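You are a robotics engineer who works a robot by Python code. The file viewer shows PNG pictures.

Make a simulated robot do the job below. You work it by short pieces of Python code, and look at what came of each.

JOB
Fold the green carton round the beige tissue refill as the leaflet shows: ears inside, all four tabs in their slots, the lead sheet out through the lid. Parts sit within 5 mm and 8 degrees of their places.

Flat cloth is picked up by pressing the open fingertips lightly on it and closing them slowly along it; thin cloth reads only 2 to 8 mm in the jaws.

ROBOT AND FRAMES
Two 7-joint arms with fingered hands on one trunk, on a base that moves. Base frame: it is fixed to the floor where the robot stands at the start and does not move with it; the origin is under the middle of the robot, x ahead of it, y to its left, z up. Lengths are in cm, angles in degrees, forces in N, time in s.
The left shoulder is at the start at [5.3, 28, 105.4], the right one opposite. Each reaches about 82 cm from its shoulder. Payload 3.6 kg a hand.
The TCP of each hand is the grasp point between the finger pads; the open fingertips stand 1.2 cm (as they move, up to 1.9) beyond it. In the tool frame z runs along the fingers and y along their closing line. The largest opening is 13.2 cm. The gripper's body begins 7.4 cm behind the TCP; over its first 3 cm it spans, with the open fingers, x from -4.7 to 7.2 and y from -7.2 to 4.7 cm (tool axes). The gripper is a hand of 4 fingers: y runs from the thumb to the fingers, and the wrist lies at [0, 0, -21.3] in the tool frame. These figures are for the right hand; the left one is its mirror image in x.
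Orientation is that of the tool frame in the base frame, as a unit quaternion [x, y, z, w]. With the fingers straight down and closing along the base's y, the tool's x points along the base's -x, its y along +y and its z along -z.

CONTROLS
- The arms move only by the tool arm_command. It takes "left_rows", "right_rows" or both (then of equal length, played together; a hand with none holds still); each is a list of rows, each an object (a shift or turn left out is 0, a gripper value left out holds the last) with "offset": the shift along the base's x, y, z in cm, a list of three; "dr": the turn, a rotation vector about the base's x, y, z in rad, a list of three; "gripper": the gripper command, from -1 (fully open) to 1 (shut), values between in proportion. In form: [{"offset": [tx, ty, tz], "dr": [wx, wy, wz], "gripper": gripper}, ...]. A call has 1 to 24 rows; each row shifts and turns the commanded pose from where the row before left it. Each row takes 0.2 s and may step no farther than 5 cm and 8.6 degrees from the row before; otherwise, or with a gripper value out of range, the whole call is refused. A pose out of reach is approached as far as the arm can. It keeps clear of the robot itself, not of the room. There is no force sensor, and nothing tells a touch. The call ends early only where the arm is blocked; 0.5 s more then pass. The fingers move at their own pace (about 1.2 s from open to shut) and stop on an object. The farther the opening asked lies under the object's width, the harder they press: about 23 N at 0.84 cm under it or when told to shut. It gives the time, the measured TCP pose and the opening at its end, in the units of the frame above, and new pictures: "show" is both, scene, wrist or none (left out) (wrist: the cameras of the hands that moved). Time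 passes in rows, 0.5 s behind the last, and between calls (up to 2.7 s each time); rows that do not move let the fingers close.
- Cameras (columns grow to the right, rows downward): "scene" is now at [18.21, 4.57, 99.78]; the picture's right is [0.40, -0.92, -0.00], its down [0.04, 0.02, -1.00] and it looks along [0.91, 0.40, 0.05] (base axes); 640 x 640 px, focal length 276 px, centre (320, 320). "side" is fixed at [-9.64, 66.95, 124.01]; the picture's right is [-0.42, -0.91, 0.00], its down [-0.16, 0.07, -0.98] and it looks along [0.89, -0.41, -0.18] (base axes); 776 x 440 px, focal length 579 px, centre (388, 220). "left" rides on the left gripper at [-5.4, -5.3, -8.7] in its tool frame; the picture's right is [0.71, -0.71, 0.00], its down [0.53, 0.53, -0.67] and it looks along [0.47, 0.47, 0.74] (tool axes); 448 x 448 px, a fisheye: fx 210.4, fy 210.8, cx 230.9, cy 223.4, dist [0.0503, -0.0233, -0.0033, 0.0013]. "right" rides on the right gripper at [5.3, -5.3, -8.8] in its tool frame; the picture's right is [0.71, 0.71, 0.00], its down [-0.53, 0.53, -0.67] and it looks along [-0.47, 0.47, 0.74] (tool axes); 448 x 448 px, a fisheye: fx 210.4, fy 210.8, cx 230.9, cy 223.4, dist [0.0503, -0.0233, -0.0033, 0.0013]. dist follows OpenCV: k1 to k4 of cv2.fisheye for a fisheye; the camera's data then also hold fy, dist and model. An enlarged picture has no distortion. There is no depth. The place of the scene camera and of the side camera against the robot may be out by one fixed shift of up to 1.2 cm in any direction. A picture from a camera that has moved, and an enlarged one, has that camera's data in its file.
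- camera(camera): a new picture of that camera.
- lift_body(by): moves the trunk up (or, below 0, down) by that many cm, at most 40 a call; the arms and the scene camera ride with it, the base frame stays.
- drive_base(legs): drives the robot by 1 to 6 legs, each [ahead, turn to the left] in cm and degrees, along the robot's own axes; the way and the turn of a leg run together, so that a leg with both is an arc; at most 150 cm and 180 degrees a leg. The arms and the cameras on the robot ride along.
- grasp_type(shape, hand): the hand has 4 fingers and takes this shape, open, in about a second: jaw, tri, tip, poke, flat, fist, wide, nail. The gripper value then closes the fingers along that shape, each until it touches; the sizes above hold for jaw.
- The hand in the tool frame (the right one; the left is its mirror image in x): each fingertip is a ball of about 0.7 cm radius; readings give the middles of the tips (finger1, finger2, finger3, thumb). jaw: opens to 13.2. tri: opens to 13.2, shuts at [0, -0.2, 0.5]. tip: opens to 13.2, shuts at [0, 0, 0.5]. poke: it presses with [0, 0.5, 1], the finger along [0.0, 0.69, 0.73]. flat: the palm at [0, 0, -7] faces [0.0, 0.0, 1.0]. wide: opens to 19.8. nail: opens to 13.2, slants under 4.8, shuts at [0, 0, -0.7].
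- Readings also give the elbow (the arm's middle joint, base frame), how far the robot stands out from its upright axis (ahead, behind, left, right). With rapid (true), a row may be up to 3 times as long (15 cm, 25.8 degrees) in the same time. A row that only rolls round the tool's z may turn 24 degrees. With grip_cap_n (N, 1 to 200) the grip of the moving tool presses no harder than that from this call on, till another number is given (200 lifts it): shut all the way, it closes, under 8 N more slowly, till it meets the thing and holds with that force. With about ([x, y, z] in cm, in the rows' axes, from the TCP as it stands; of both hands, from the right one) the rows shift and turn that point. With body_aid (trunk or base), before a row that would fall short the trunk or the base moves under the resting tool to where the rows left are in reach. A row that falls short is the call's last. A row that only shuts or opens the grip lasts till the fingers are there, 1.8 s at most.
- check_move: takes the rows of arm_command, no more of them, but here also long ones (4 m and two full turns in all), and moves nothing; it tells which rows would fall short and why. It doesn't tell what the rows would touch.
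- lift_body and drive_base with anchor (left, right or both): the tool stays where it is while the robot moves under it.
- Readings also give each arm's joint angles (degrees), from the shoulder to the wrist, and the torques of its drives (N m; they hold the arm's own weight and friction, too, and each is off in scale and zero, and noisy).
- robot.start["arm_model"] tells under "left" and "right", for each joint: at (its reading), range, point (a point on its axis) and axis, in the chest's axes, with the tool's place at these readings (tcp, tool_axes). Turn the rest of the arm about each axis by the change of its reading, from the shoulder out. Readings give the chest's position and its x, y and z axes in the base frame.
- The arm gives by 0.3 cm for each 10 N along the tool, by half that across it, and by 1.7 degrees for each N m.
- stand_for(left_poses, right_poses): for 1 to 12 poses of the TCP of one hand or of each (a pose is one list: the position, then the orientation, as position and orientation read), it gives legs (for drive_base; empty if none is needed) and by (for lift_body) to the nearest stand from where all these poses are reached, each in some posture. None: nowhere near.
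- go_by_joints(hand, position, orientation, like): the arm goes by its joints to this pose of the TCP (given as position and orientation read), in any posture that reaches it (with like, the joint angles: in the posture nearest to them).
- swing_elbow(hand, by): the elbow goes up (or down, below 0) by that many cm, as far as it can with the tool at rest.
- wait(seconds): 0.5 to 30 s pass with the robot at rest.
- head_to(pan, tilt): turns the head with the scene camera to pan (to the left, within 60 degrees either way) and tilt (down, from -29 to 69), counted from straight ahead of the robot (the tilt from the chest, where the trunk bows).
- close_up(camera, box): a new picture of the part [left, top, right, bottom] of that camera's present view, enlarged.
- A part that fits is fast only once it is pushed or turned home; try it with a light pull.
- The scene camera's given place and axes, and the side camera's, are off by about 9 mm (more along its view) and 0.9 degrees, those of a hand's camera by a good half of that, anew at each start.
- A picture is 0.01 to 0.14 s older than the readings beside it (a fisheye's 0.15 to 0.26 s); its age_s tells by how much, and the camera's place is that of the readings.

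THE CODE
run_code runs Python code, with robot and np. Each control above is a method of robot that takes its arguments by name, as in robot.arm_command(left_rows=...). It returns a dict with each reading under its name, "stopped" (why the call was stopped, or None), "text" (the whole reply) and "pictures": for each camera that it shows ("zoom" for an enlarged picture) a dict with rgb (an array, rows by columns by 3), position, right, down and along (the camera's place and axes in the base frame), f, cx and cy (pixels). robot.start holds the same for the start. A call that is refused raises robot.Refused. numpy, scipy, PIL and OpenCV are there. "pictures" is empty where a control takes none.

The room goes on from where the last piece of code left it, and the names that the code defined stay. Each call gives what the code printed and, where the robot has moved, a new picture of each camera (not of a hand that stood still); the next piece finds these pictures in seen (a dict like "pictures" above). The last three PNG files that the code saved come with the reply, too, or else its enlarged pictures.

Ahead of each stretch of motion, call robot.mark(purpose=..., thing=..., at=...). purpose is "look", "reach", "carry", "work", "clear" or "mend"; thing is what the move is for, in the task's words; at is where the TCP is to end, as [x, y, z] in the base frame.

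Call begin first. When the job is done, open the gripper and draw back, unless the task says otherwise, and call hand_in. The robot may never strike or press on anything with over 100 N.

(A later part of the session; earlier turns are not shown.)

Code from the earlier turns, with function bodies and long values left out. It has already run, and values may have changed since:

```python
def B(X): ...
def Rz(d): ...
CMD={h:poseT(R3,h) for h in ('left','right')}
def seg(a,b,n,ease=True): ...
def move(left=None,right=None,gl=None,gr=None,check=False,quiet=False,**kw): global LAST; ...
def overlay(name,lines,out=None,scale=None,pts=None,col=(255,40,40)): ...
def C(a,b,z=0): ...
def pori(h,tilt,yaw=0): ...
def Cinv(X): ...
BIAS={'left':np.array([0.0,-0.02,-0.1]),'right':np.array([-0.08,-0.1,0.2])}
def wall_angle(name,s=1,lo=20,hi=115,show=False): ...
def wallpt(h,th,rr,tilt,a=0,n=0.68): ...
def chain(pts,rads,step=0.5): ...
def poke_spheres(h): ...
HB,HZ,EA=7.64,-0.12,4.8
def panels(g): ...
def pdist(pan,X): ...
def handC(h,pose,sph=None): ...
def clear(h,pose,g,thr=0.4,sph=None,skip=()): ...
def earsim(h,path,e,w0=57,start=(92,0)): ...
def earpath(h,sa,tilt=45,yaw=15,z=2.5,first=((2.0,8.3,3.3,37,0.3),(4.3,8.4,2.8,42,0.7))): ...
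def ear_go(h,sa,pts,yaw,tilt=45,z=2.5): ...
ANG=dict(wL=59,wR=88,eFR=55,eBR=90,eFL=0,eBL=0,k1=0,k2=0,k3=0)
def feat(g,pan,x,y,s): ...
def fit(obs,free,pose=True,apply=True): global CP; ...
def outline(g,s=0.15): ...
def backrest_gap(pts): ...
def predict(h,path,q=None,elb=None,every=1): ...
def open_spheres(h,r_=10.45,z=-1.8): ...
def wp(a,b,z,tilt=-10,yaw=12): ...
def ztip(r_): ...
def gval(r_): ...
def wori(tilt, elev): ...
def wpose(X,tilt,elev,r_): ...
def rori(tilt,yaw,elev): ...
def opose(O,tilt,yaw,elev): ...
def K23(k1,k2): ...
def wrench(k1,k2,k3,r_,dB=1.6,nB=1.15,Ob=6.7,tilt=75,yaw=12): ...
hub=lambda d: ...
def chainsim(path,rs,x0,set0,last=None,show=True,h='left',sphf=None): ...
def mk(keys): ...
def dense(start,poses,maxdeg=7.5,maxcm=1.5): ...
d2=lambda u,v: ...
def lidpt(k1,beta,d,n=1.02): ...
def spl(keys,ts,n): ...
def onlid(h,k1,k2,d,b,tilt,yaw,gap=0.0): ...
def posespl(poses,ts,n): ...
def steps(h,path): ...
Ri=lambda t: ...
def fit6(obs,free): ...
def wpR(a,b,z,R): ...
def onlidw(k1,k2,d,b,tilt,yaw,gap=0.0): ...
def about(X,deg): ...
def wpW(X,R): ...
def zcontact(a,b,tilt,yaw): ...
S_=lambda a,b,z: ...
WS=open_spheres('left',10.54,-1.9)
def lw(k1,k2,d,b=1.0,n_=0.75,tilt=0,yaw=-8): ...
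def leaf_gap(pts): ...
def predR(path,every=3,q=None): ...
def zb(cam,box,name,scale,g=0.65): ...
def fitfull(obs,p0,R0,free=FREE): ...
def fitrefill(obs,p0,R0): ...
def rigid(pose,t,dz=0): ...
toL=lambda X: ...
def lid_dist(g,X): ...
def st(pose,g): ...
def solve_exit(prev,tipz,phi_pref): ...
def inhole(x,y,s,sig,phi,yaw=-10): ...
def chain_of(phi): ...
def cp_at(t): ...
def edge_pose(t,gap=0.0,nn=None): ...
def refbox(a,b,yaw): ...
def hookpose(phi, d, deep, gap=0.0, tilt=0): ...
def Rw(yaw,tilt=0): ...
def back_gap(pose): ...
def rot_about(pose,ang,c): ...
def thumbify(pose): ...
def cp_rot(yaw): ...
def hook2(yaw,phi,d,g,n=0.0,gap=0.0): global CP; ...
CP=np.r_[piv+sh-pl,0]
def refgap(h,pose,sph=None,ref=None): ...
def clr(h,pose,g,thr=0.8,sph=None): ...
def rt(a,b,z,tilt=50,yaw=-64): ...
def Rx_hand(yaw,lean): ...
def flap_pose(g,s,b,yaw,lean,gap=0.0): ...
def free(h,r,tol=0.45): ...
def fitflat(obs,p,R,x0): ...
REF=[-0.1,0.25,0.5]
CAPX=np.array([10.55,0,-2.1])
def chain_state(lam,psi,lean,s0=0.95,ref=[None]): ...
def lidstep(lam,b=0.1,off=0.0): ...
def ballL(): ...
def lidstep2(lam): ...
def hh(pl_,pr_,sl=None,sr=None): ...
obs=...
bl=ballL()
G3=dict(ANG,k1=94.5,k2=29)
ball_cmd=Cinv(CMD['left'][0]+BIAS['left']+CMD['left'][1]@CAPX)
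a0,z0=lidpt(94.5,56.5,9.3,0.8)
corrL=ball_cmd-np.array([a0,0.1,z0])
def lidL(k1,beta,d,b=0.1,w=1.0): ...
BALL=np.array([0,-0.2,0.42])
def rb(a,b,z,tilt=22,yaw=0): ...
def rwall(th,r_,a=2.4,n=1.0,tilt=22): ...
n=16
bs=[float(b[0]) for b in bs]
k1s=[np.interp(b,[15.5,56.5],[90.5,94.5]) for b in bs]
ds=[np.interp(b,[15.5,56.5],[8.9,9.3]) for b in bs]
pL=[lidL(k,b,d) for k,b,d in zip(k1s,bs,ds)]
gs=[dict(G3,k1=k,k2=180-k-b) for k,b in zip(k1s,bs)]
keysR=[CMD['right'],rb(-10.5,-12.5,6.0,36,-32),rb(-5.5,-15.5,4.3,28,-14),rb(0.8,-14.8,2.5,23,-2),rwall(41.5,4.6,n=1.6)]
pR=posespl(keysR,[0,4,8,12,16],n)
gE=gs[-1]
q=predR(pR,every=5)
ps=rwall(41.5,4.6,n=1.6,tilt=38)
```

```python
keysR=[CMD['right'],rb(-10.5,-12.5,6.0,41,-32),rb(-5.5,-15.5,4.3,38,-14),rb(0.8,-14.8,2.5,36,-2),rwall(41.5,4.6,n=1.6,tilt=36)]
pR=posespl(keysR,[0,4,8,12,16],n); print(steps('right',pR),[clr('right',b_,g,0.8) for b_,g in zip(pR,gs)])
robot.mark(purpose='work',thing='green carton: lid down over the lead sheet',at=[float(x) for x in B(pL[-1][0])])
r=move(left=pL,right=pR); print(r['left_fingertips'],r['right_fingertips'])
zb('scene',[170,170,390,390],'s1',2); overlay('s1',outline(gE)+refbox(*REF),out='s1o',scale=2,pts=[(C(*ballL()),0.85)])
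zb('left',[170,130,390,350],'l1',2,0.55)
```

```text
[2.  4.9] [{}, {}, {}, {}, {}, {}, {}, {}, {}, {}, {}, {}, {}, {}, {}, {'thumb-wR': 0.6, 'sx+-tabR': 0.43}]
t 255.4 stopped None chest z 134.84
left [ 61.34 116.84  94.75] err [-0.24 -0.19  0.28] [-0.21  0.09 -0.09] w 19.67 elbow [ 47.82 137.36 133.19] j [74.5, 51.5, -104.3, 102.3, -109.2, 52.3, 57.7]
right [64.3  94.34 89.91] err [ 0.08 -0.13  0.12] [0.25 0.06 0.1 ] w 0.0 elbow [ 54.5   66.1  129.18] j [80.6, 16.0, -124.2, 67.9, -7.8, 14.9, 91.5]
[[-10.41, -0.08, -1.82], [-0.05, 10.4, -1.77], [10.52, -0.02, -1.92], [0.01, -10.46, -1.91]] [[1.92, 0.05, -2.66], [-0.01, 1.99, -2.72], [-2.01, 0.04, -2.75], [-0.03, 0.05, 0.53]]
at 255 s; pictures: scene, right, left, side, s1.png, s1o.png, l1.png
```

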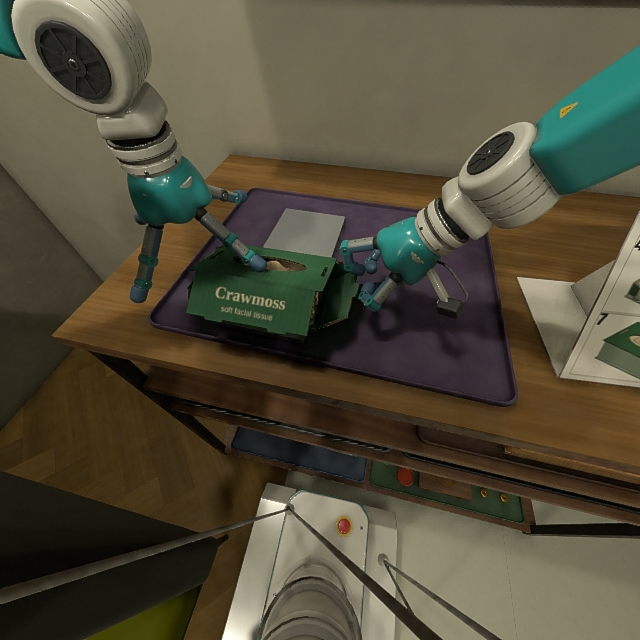

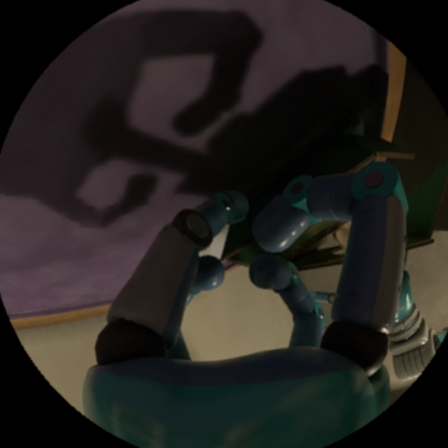

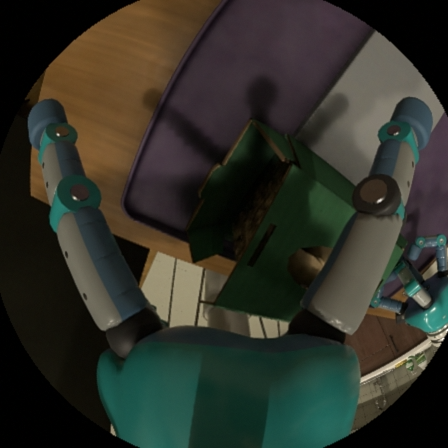

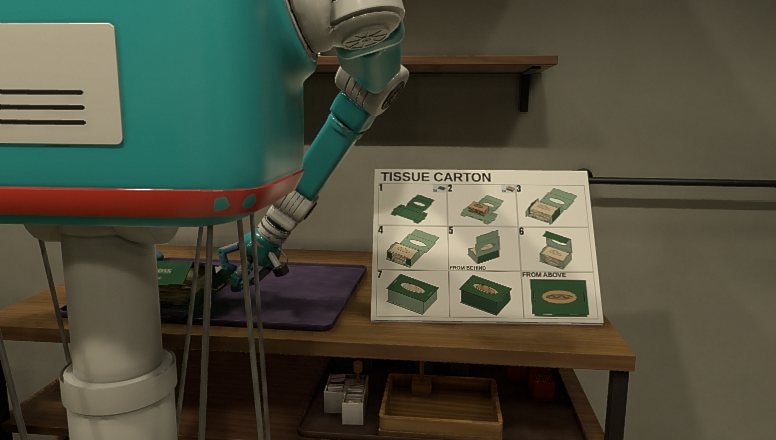

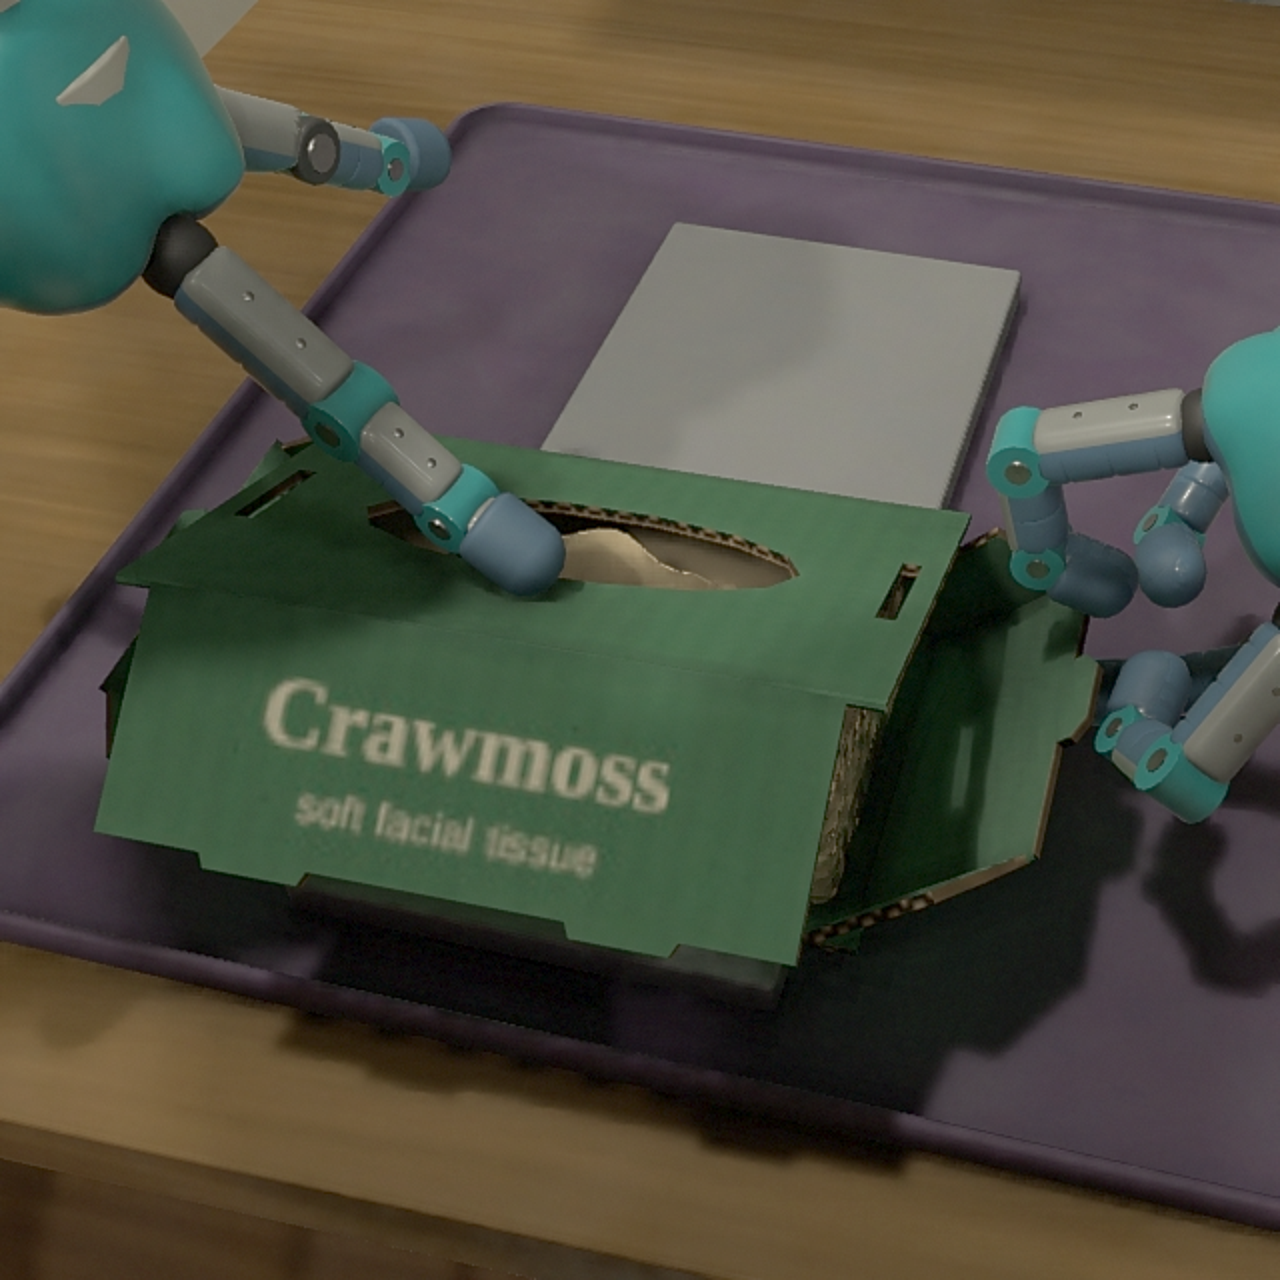

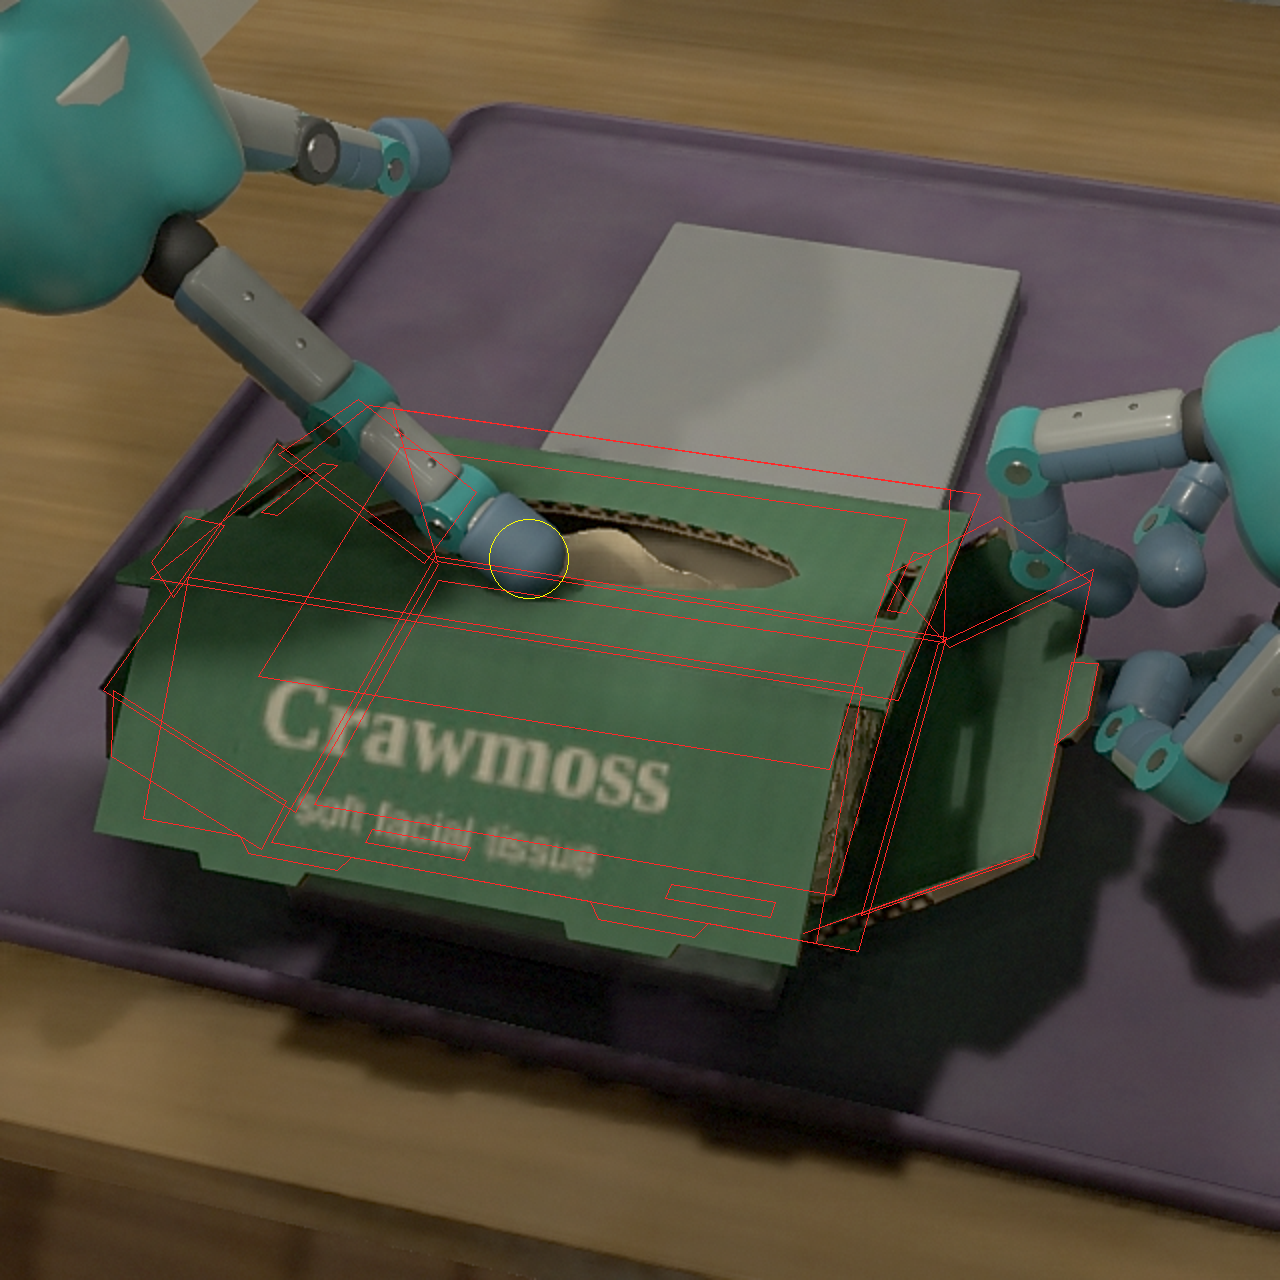

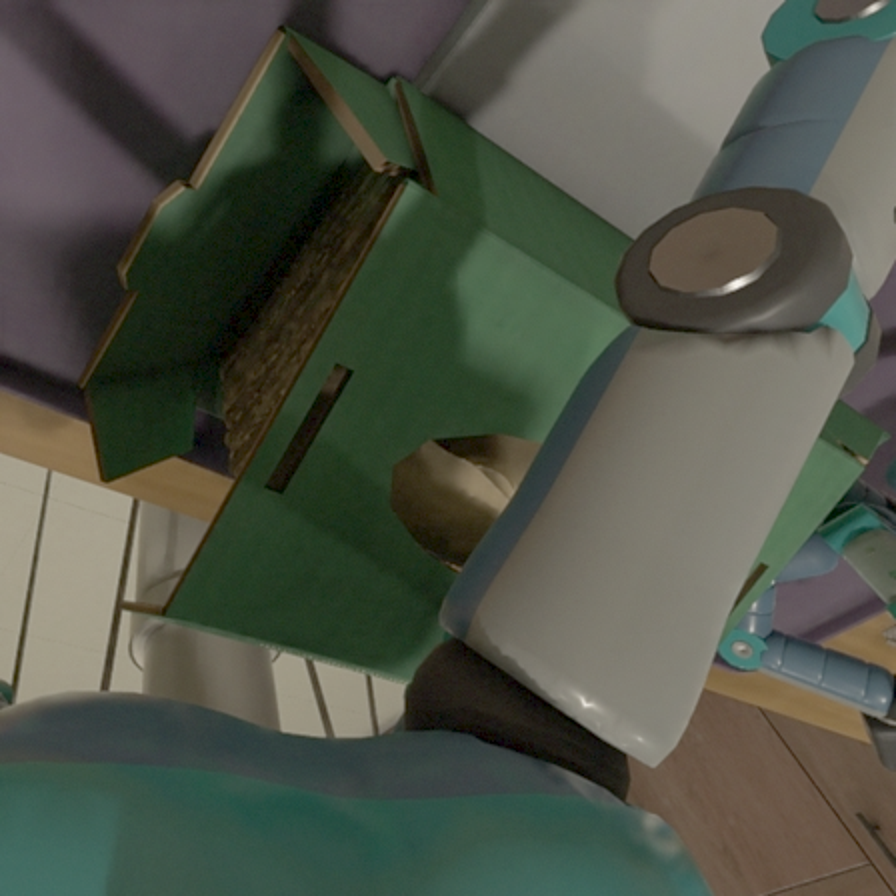

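```python
ANG.update(k1=98,k2=63,k3=52)
obs=[('s1','lid',10.47,-8.42,-0.15,888,703),('s1','lid',10.47,8.42,-0.15,117,578),('s1','lid',-0.05,-8.42,-0.15,970,514),('s1','lid',3.75,-7.41,-0.15,903,563),('s1','lid',6.76,-7.84,-0.15,896,618),('s1','lid',3.75,7.41,-0.15,316,472),('s1','lid',6.76,7.84,-0.15,235,516),
('s1','flap',5.39,-7.62,-0.15,797,965),('s1','flap',5.39,7.62,-0.15,95,830),('s1','wR',-4.86,5.38,0.15,1035,856),('s1','wL',-4.86,5.38,0.15,103,686),('s1','wL',4.86,5.38,0.15,279,442),('s1','base',-5.91,-7.72,0.15,856,950)]
p,R,g=fitfull(obs,CP[:3],Rz(CP[3]),free=['k1','k2','k3','wL','wR'])
fit(obs,['k1','k2','k3','wL','wR'])
bl=ballL(); ps=panels(ANG); print('ball',bl,'lid',(bl-ps['lid'][0])@ps['lid'][1],K23(ANG['k1'],ANG['k2']),'beta',180-ANG['k1']-ANG['k2'])
overlay('s1',outline(ANG,-0.15)+refbox(*REF),out='s1o',scale=2,pts=[(C(*bl),0.85)])
overlay('l1',outline(ANG,-0.15)+refbox(*REF),out='l1o',scale=2)
zb('side',[150,235,270,335],'d1',2,0.6); overlay('d1',outline(ANG,-0.15)+refbox(*REF),out='d1o',scale=2)
```

```text
[ 61.67 106.61  87.86] yaw,pitch,roll [ 0.3  0.6 -0. ] {'k1': 100.8, 'k2': 61.1, 'k3': 50.7, 'wL': 45.8, 'wR': 40.5} [0.7 1.2 1.5 0.5 1.  1.5 0.3 0.6 1.1 1.  0.4 0.4 0.8]
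pose [ 61.79 106.63  87.8    0.31] {'k1': 101.1, 'k2': 60.2, 'k3': 50.6, 'wL': 45.0, 'wR': 40.5} res [0.7 1.3 1.3 0.6 1.1 1.5 0.4 0.7 0.9 1.3 0.8 0.7 1.2]
ball [-3.33  0.01  8.8 ] lid [ 8.2   0.01 -0.94] (array([4.14, 5.28]), array([-5.71,  8.61])) beta 18.710087620984865
at 255 s; pictures: l1o.png, d1.png, d1o.png
```

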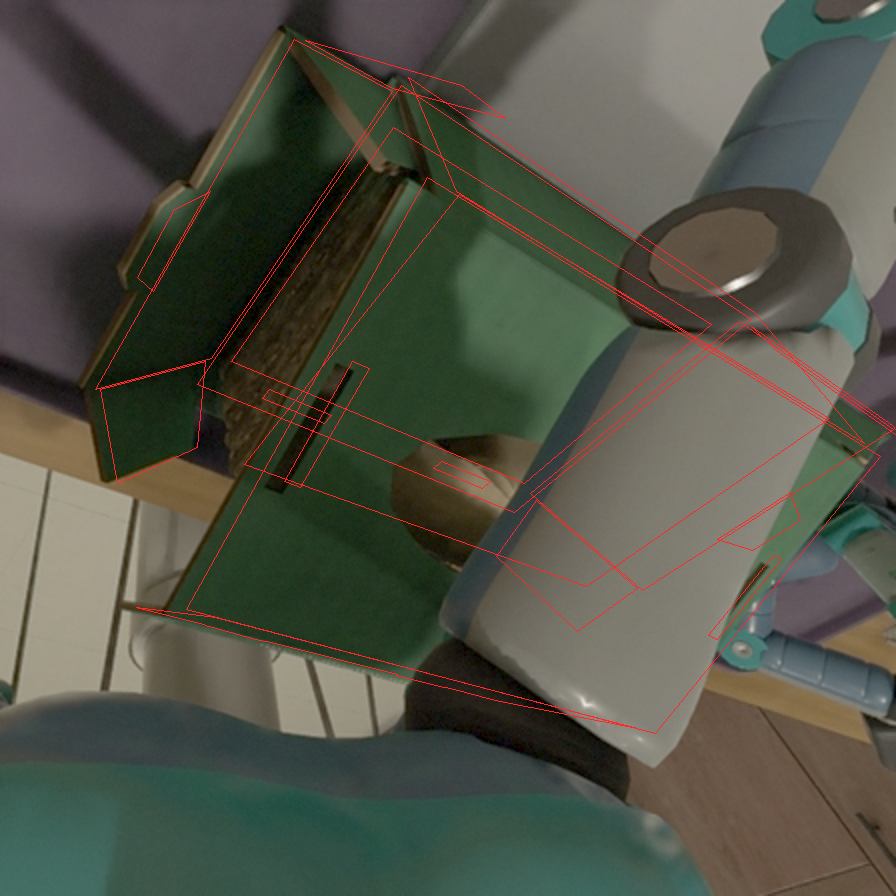

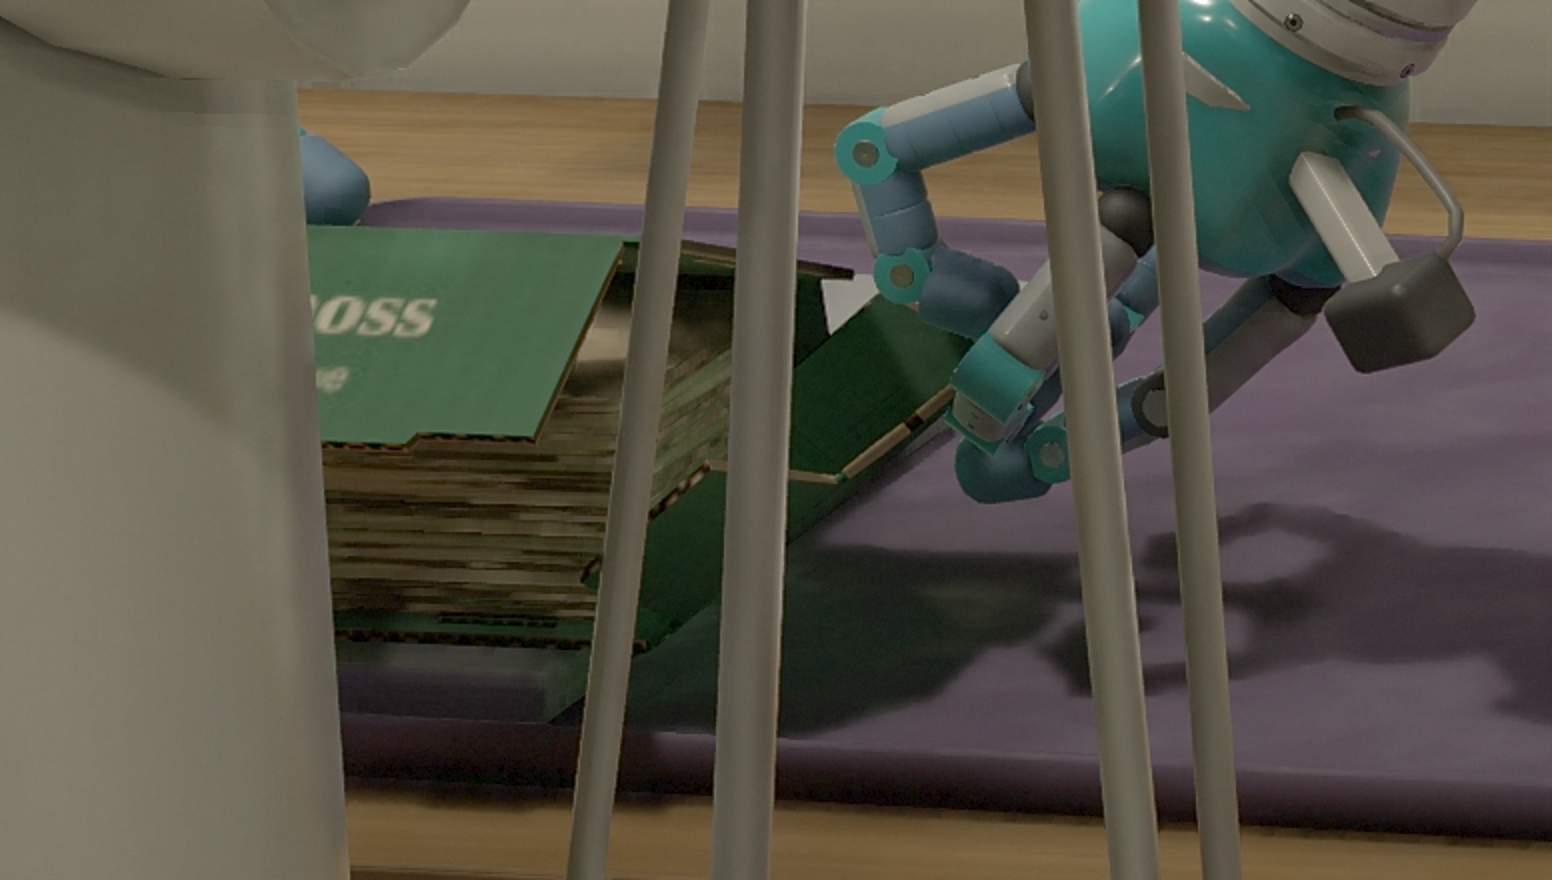

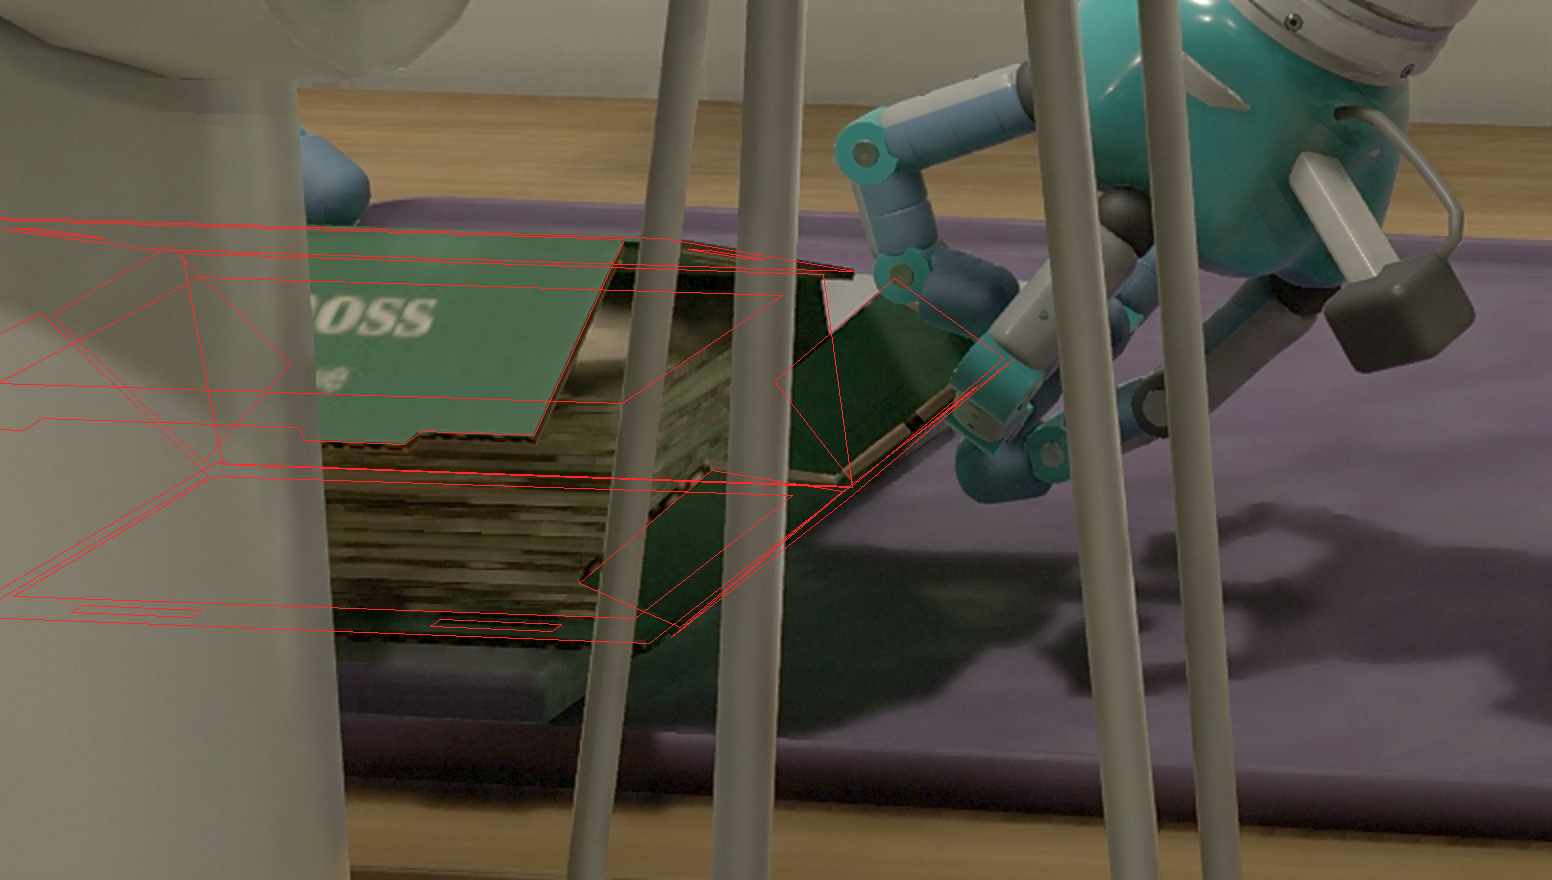

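```python
def ball_of(k1,beta,d,n=0.94):
    a,z=lidpt(k1,beta,d,n); return np.array([a,0,z])
b0=ball_of(101.1,18.7,8.2); dB=ball_of(96.5,17.2,8.15)-b0; print(b0,dB)
L0=CMD['left']; tgt=(L0[0]+Rz(CP[3])@dB,L0[1])
robot.mark(purpose='work',thing='green carton: back wall square, lid over the refill',at=[float(x) for x in B(tgt[0])])
r=move(left=seg(L0,tgt,4)); print(r['left_fingertips'],ballL())
zb('scene',[170,170,390,390],'s1',2); g=dict(ANG,k1=96.5,k2=180-96.5-17.2); overlay('s1',outline(g,-0.15),out='s1o',scale=2,pts=[(C(*ballL()),0.85)])
```

```text
[-3.32  0.    8.8 ] [ 0.39  0.   -0.14]
t 256.6 stopped None chest z 134.84
left [ 61.84 116.9   94.35] err [-0.13 -0.13  0.03] [-0.22  0.08  0.06] w 19.67 elbow [ 48.11 137.38 132.95] j [74.3, 51.1, -104.2, 101.1, -108.7, 52.1, 56.8]
right [64.27 94.31 89.93] err [ 0.06 -0.15  0.14] [ 0.19  0.01 -0.18] w 0.0 elbow [ 54.5   66.1  129.18] j [80.7, 16.0, -124.3, 68.1, -7.8, 14.8, 91.5]
[[-10.41, -0.08, -1.82], [-0.05, 10.4, -1.77], [10.52, -0.02, -1.92], [0.01, -10.46, -1.91]] [-2.8   0.06  8.4 ]
at 257 s; pictures: scene, left, side, s1.png, s1o.png
```

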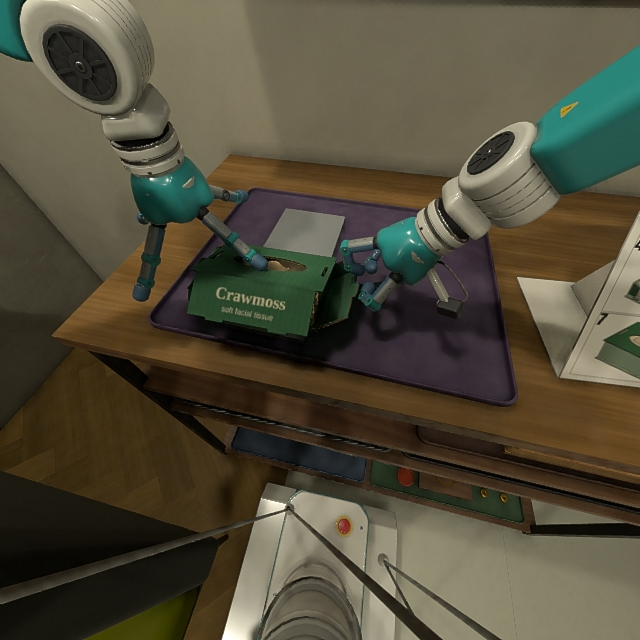

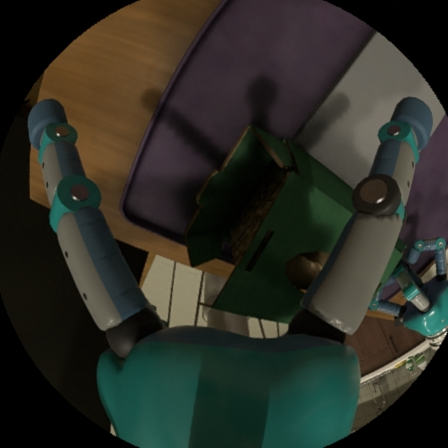

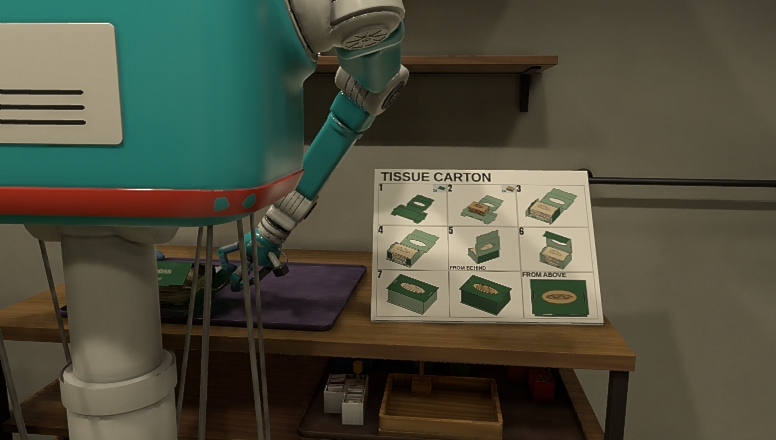

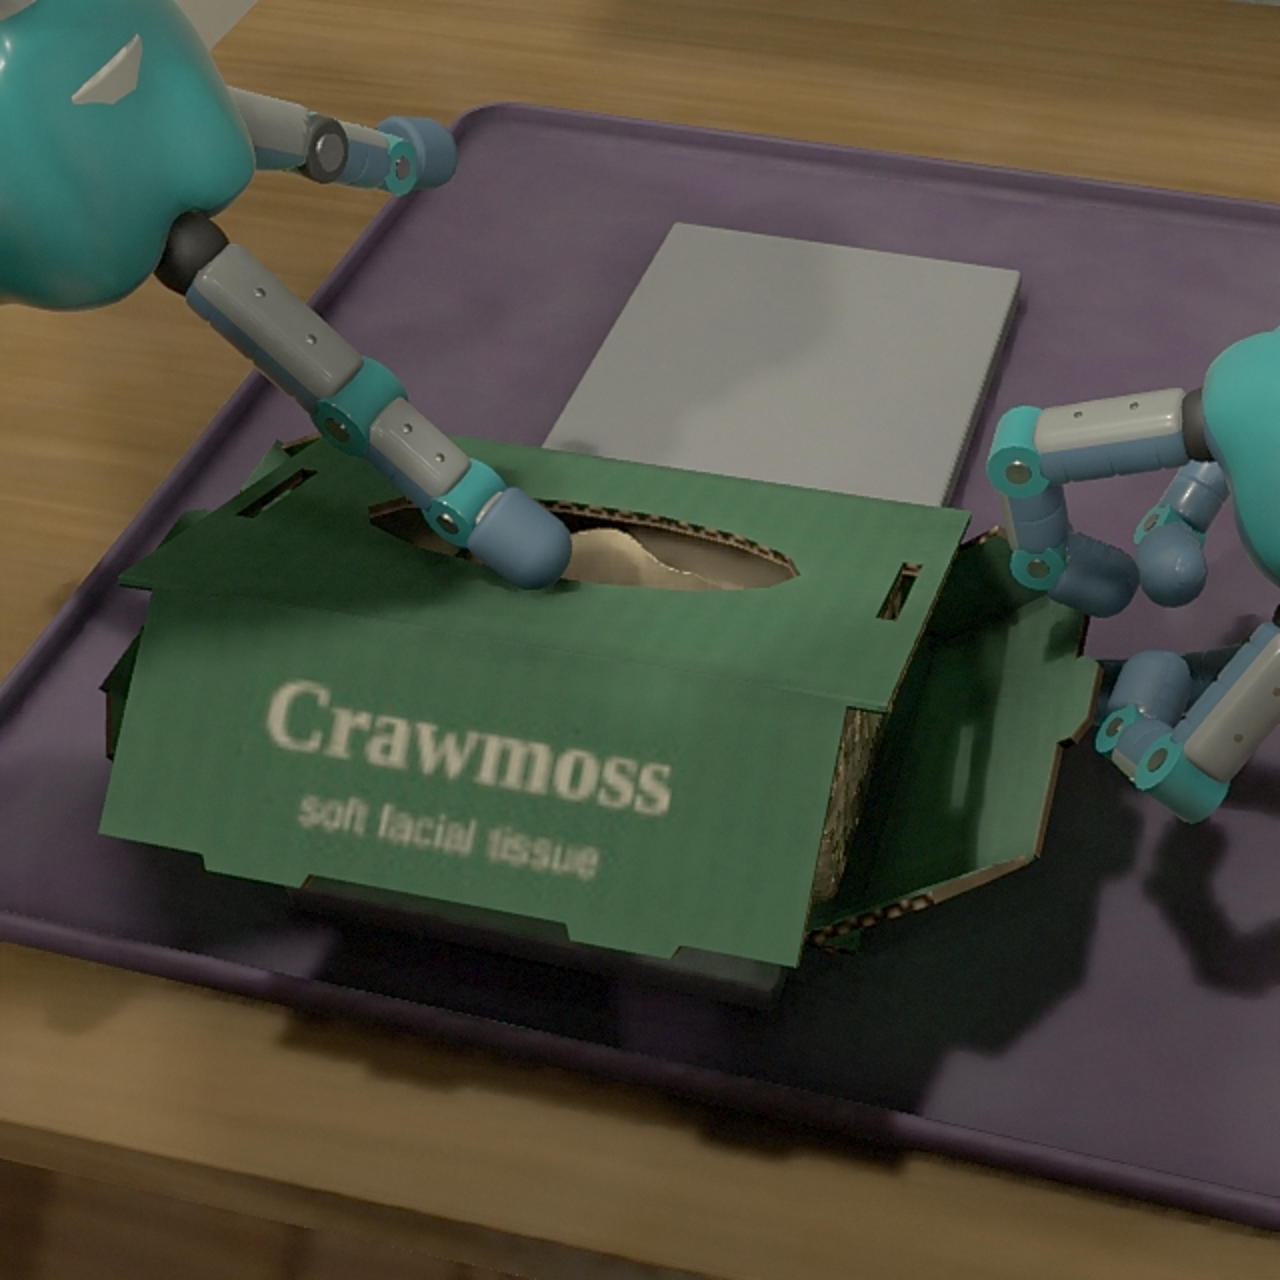

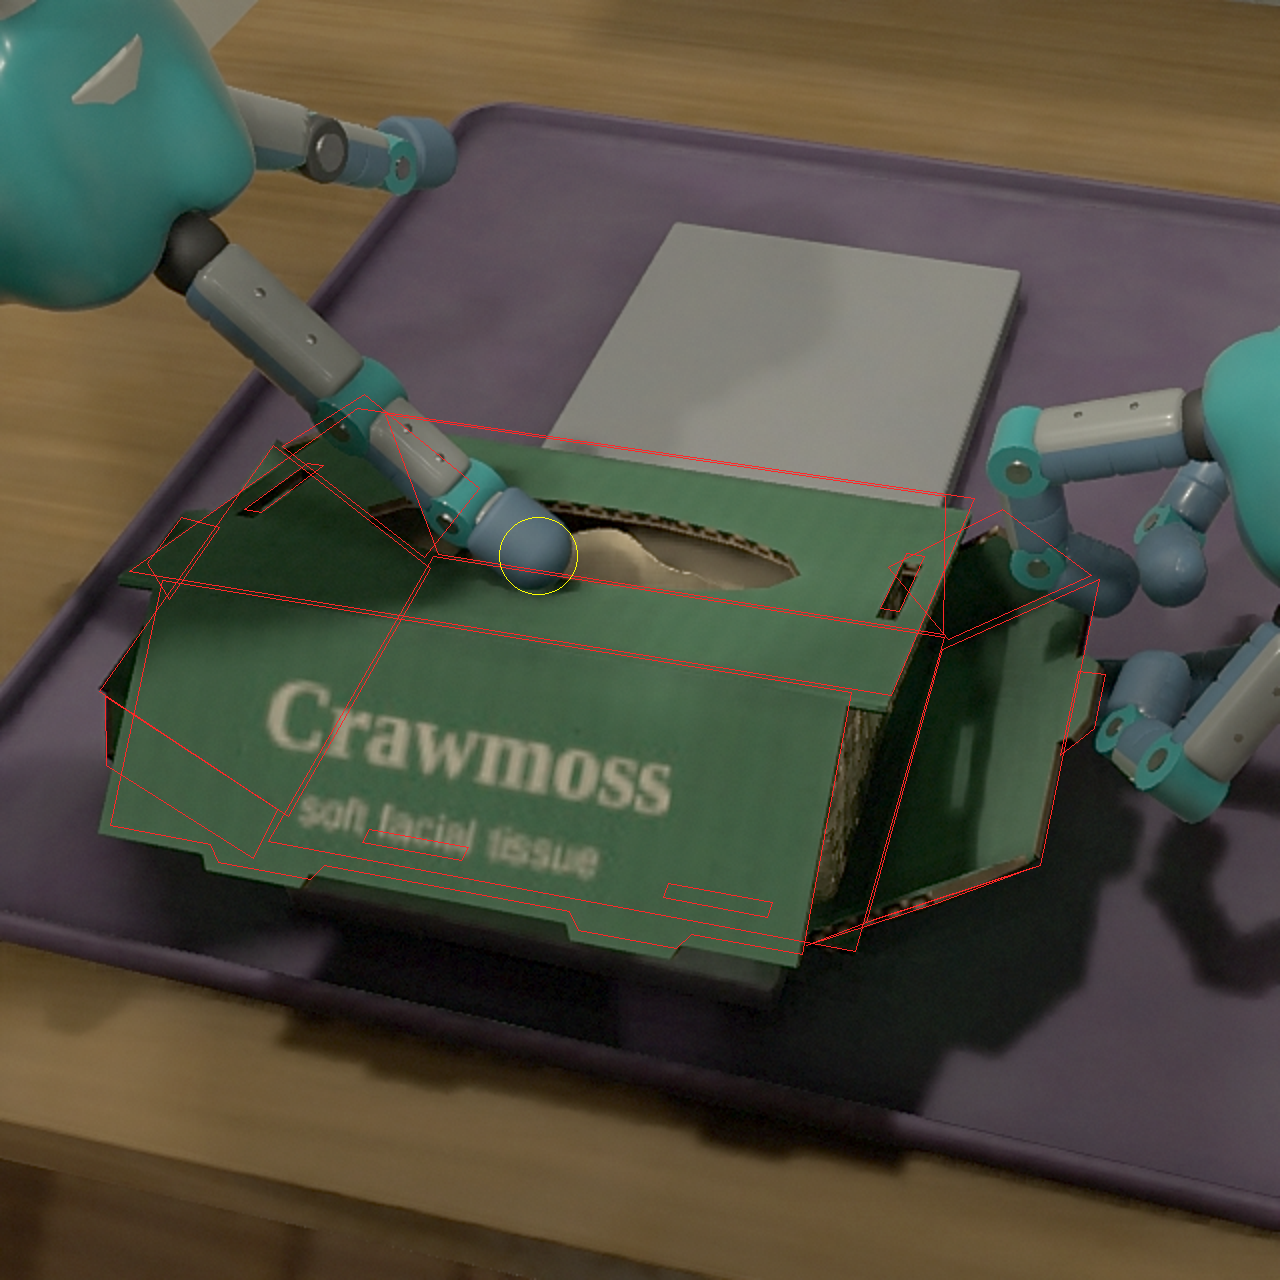

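```python
bl=ballL(); dB=ball_of(100.5,17.6,8.7)-bl*[1,0,1]; print(bl,dB)
L0=CMD['left']; tgt=(L0[0]+Rz(CP[3])@(dB+[-0.1,0,-0.1]),L0[1])
ks=spl([[41,4.6,1.6,36],[42,4.6,1.0,36],[55,4.7,1.0,34],[70,4.7,1.0,29]],[0,2,6,11],11)
pR=[rwall(k[0],k[1],n=k[2],tilt=k[3]) for k in ks]; print(steps('right',pR))
robot.mark(purpose='work',thing='green carton: right side wall',at=[float(x) for x in B(rwall(90,4.3,tilt=25)[0])])
r=move(left=seg(L0,tgt,4),right=pR); print(r['left_fingertips'],r['right_fingertips'],ballL())
zb('scene',[170,170,390,390],'s1',2); g=dict(ANG,k1=99,k2=180-99-17.2,wR=70); overlay('s1',outline(g,-0.15),out='s1o',scale=2,pts=[(C(*ballL()),0.85)])
zb('side',[150,235,270,335],'d1',2,0.6)
```

```text
[-2.8   0.06  8.4 ] [-1.01  0.    0.42]
[0.4 1.2]
t 259.3 stopped None chest z 134.61
left [ 60.83 116.82  94.86] err [-0.03 -0.2   0.22] [-0.13  0.02  0.02] w 19.67 elbow [ 47.73 137.44 133.48] j [75.6, 52.0, -105.6, 104.2, -109.8, 51.9, 59.6]
right [64.4  96.48 92.16] err [ 0.21 -0.07  0.14] [ 0.35  0.06 -0.24] w 0.0 elbow [ 54.29  71.01 133.52] j [91.4, 8.9, -132.7, 69.4, -4.0, 14.9, 101.7]
[[-10.41, -0.08, -1.82], [-0.05, 10.4, -1.77], [10.52, -0.02, -1.92], [0.01, -10.46, -1.91]] [[1.92, 0.05, -2.66], [-0.01, 1.99, -2.72], [-2.01, 0.04, -2.75], [-0.03, 0.05, 0.53]] [-3.82 -0.01  8.89]
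at 259 s; pictures: scene, right, left, side, s1.png, s1o.png, d1.png
```

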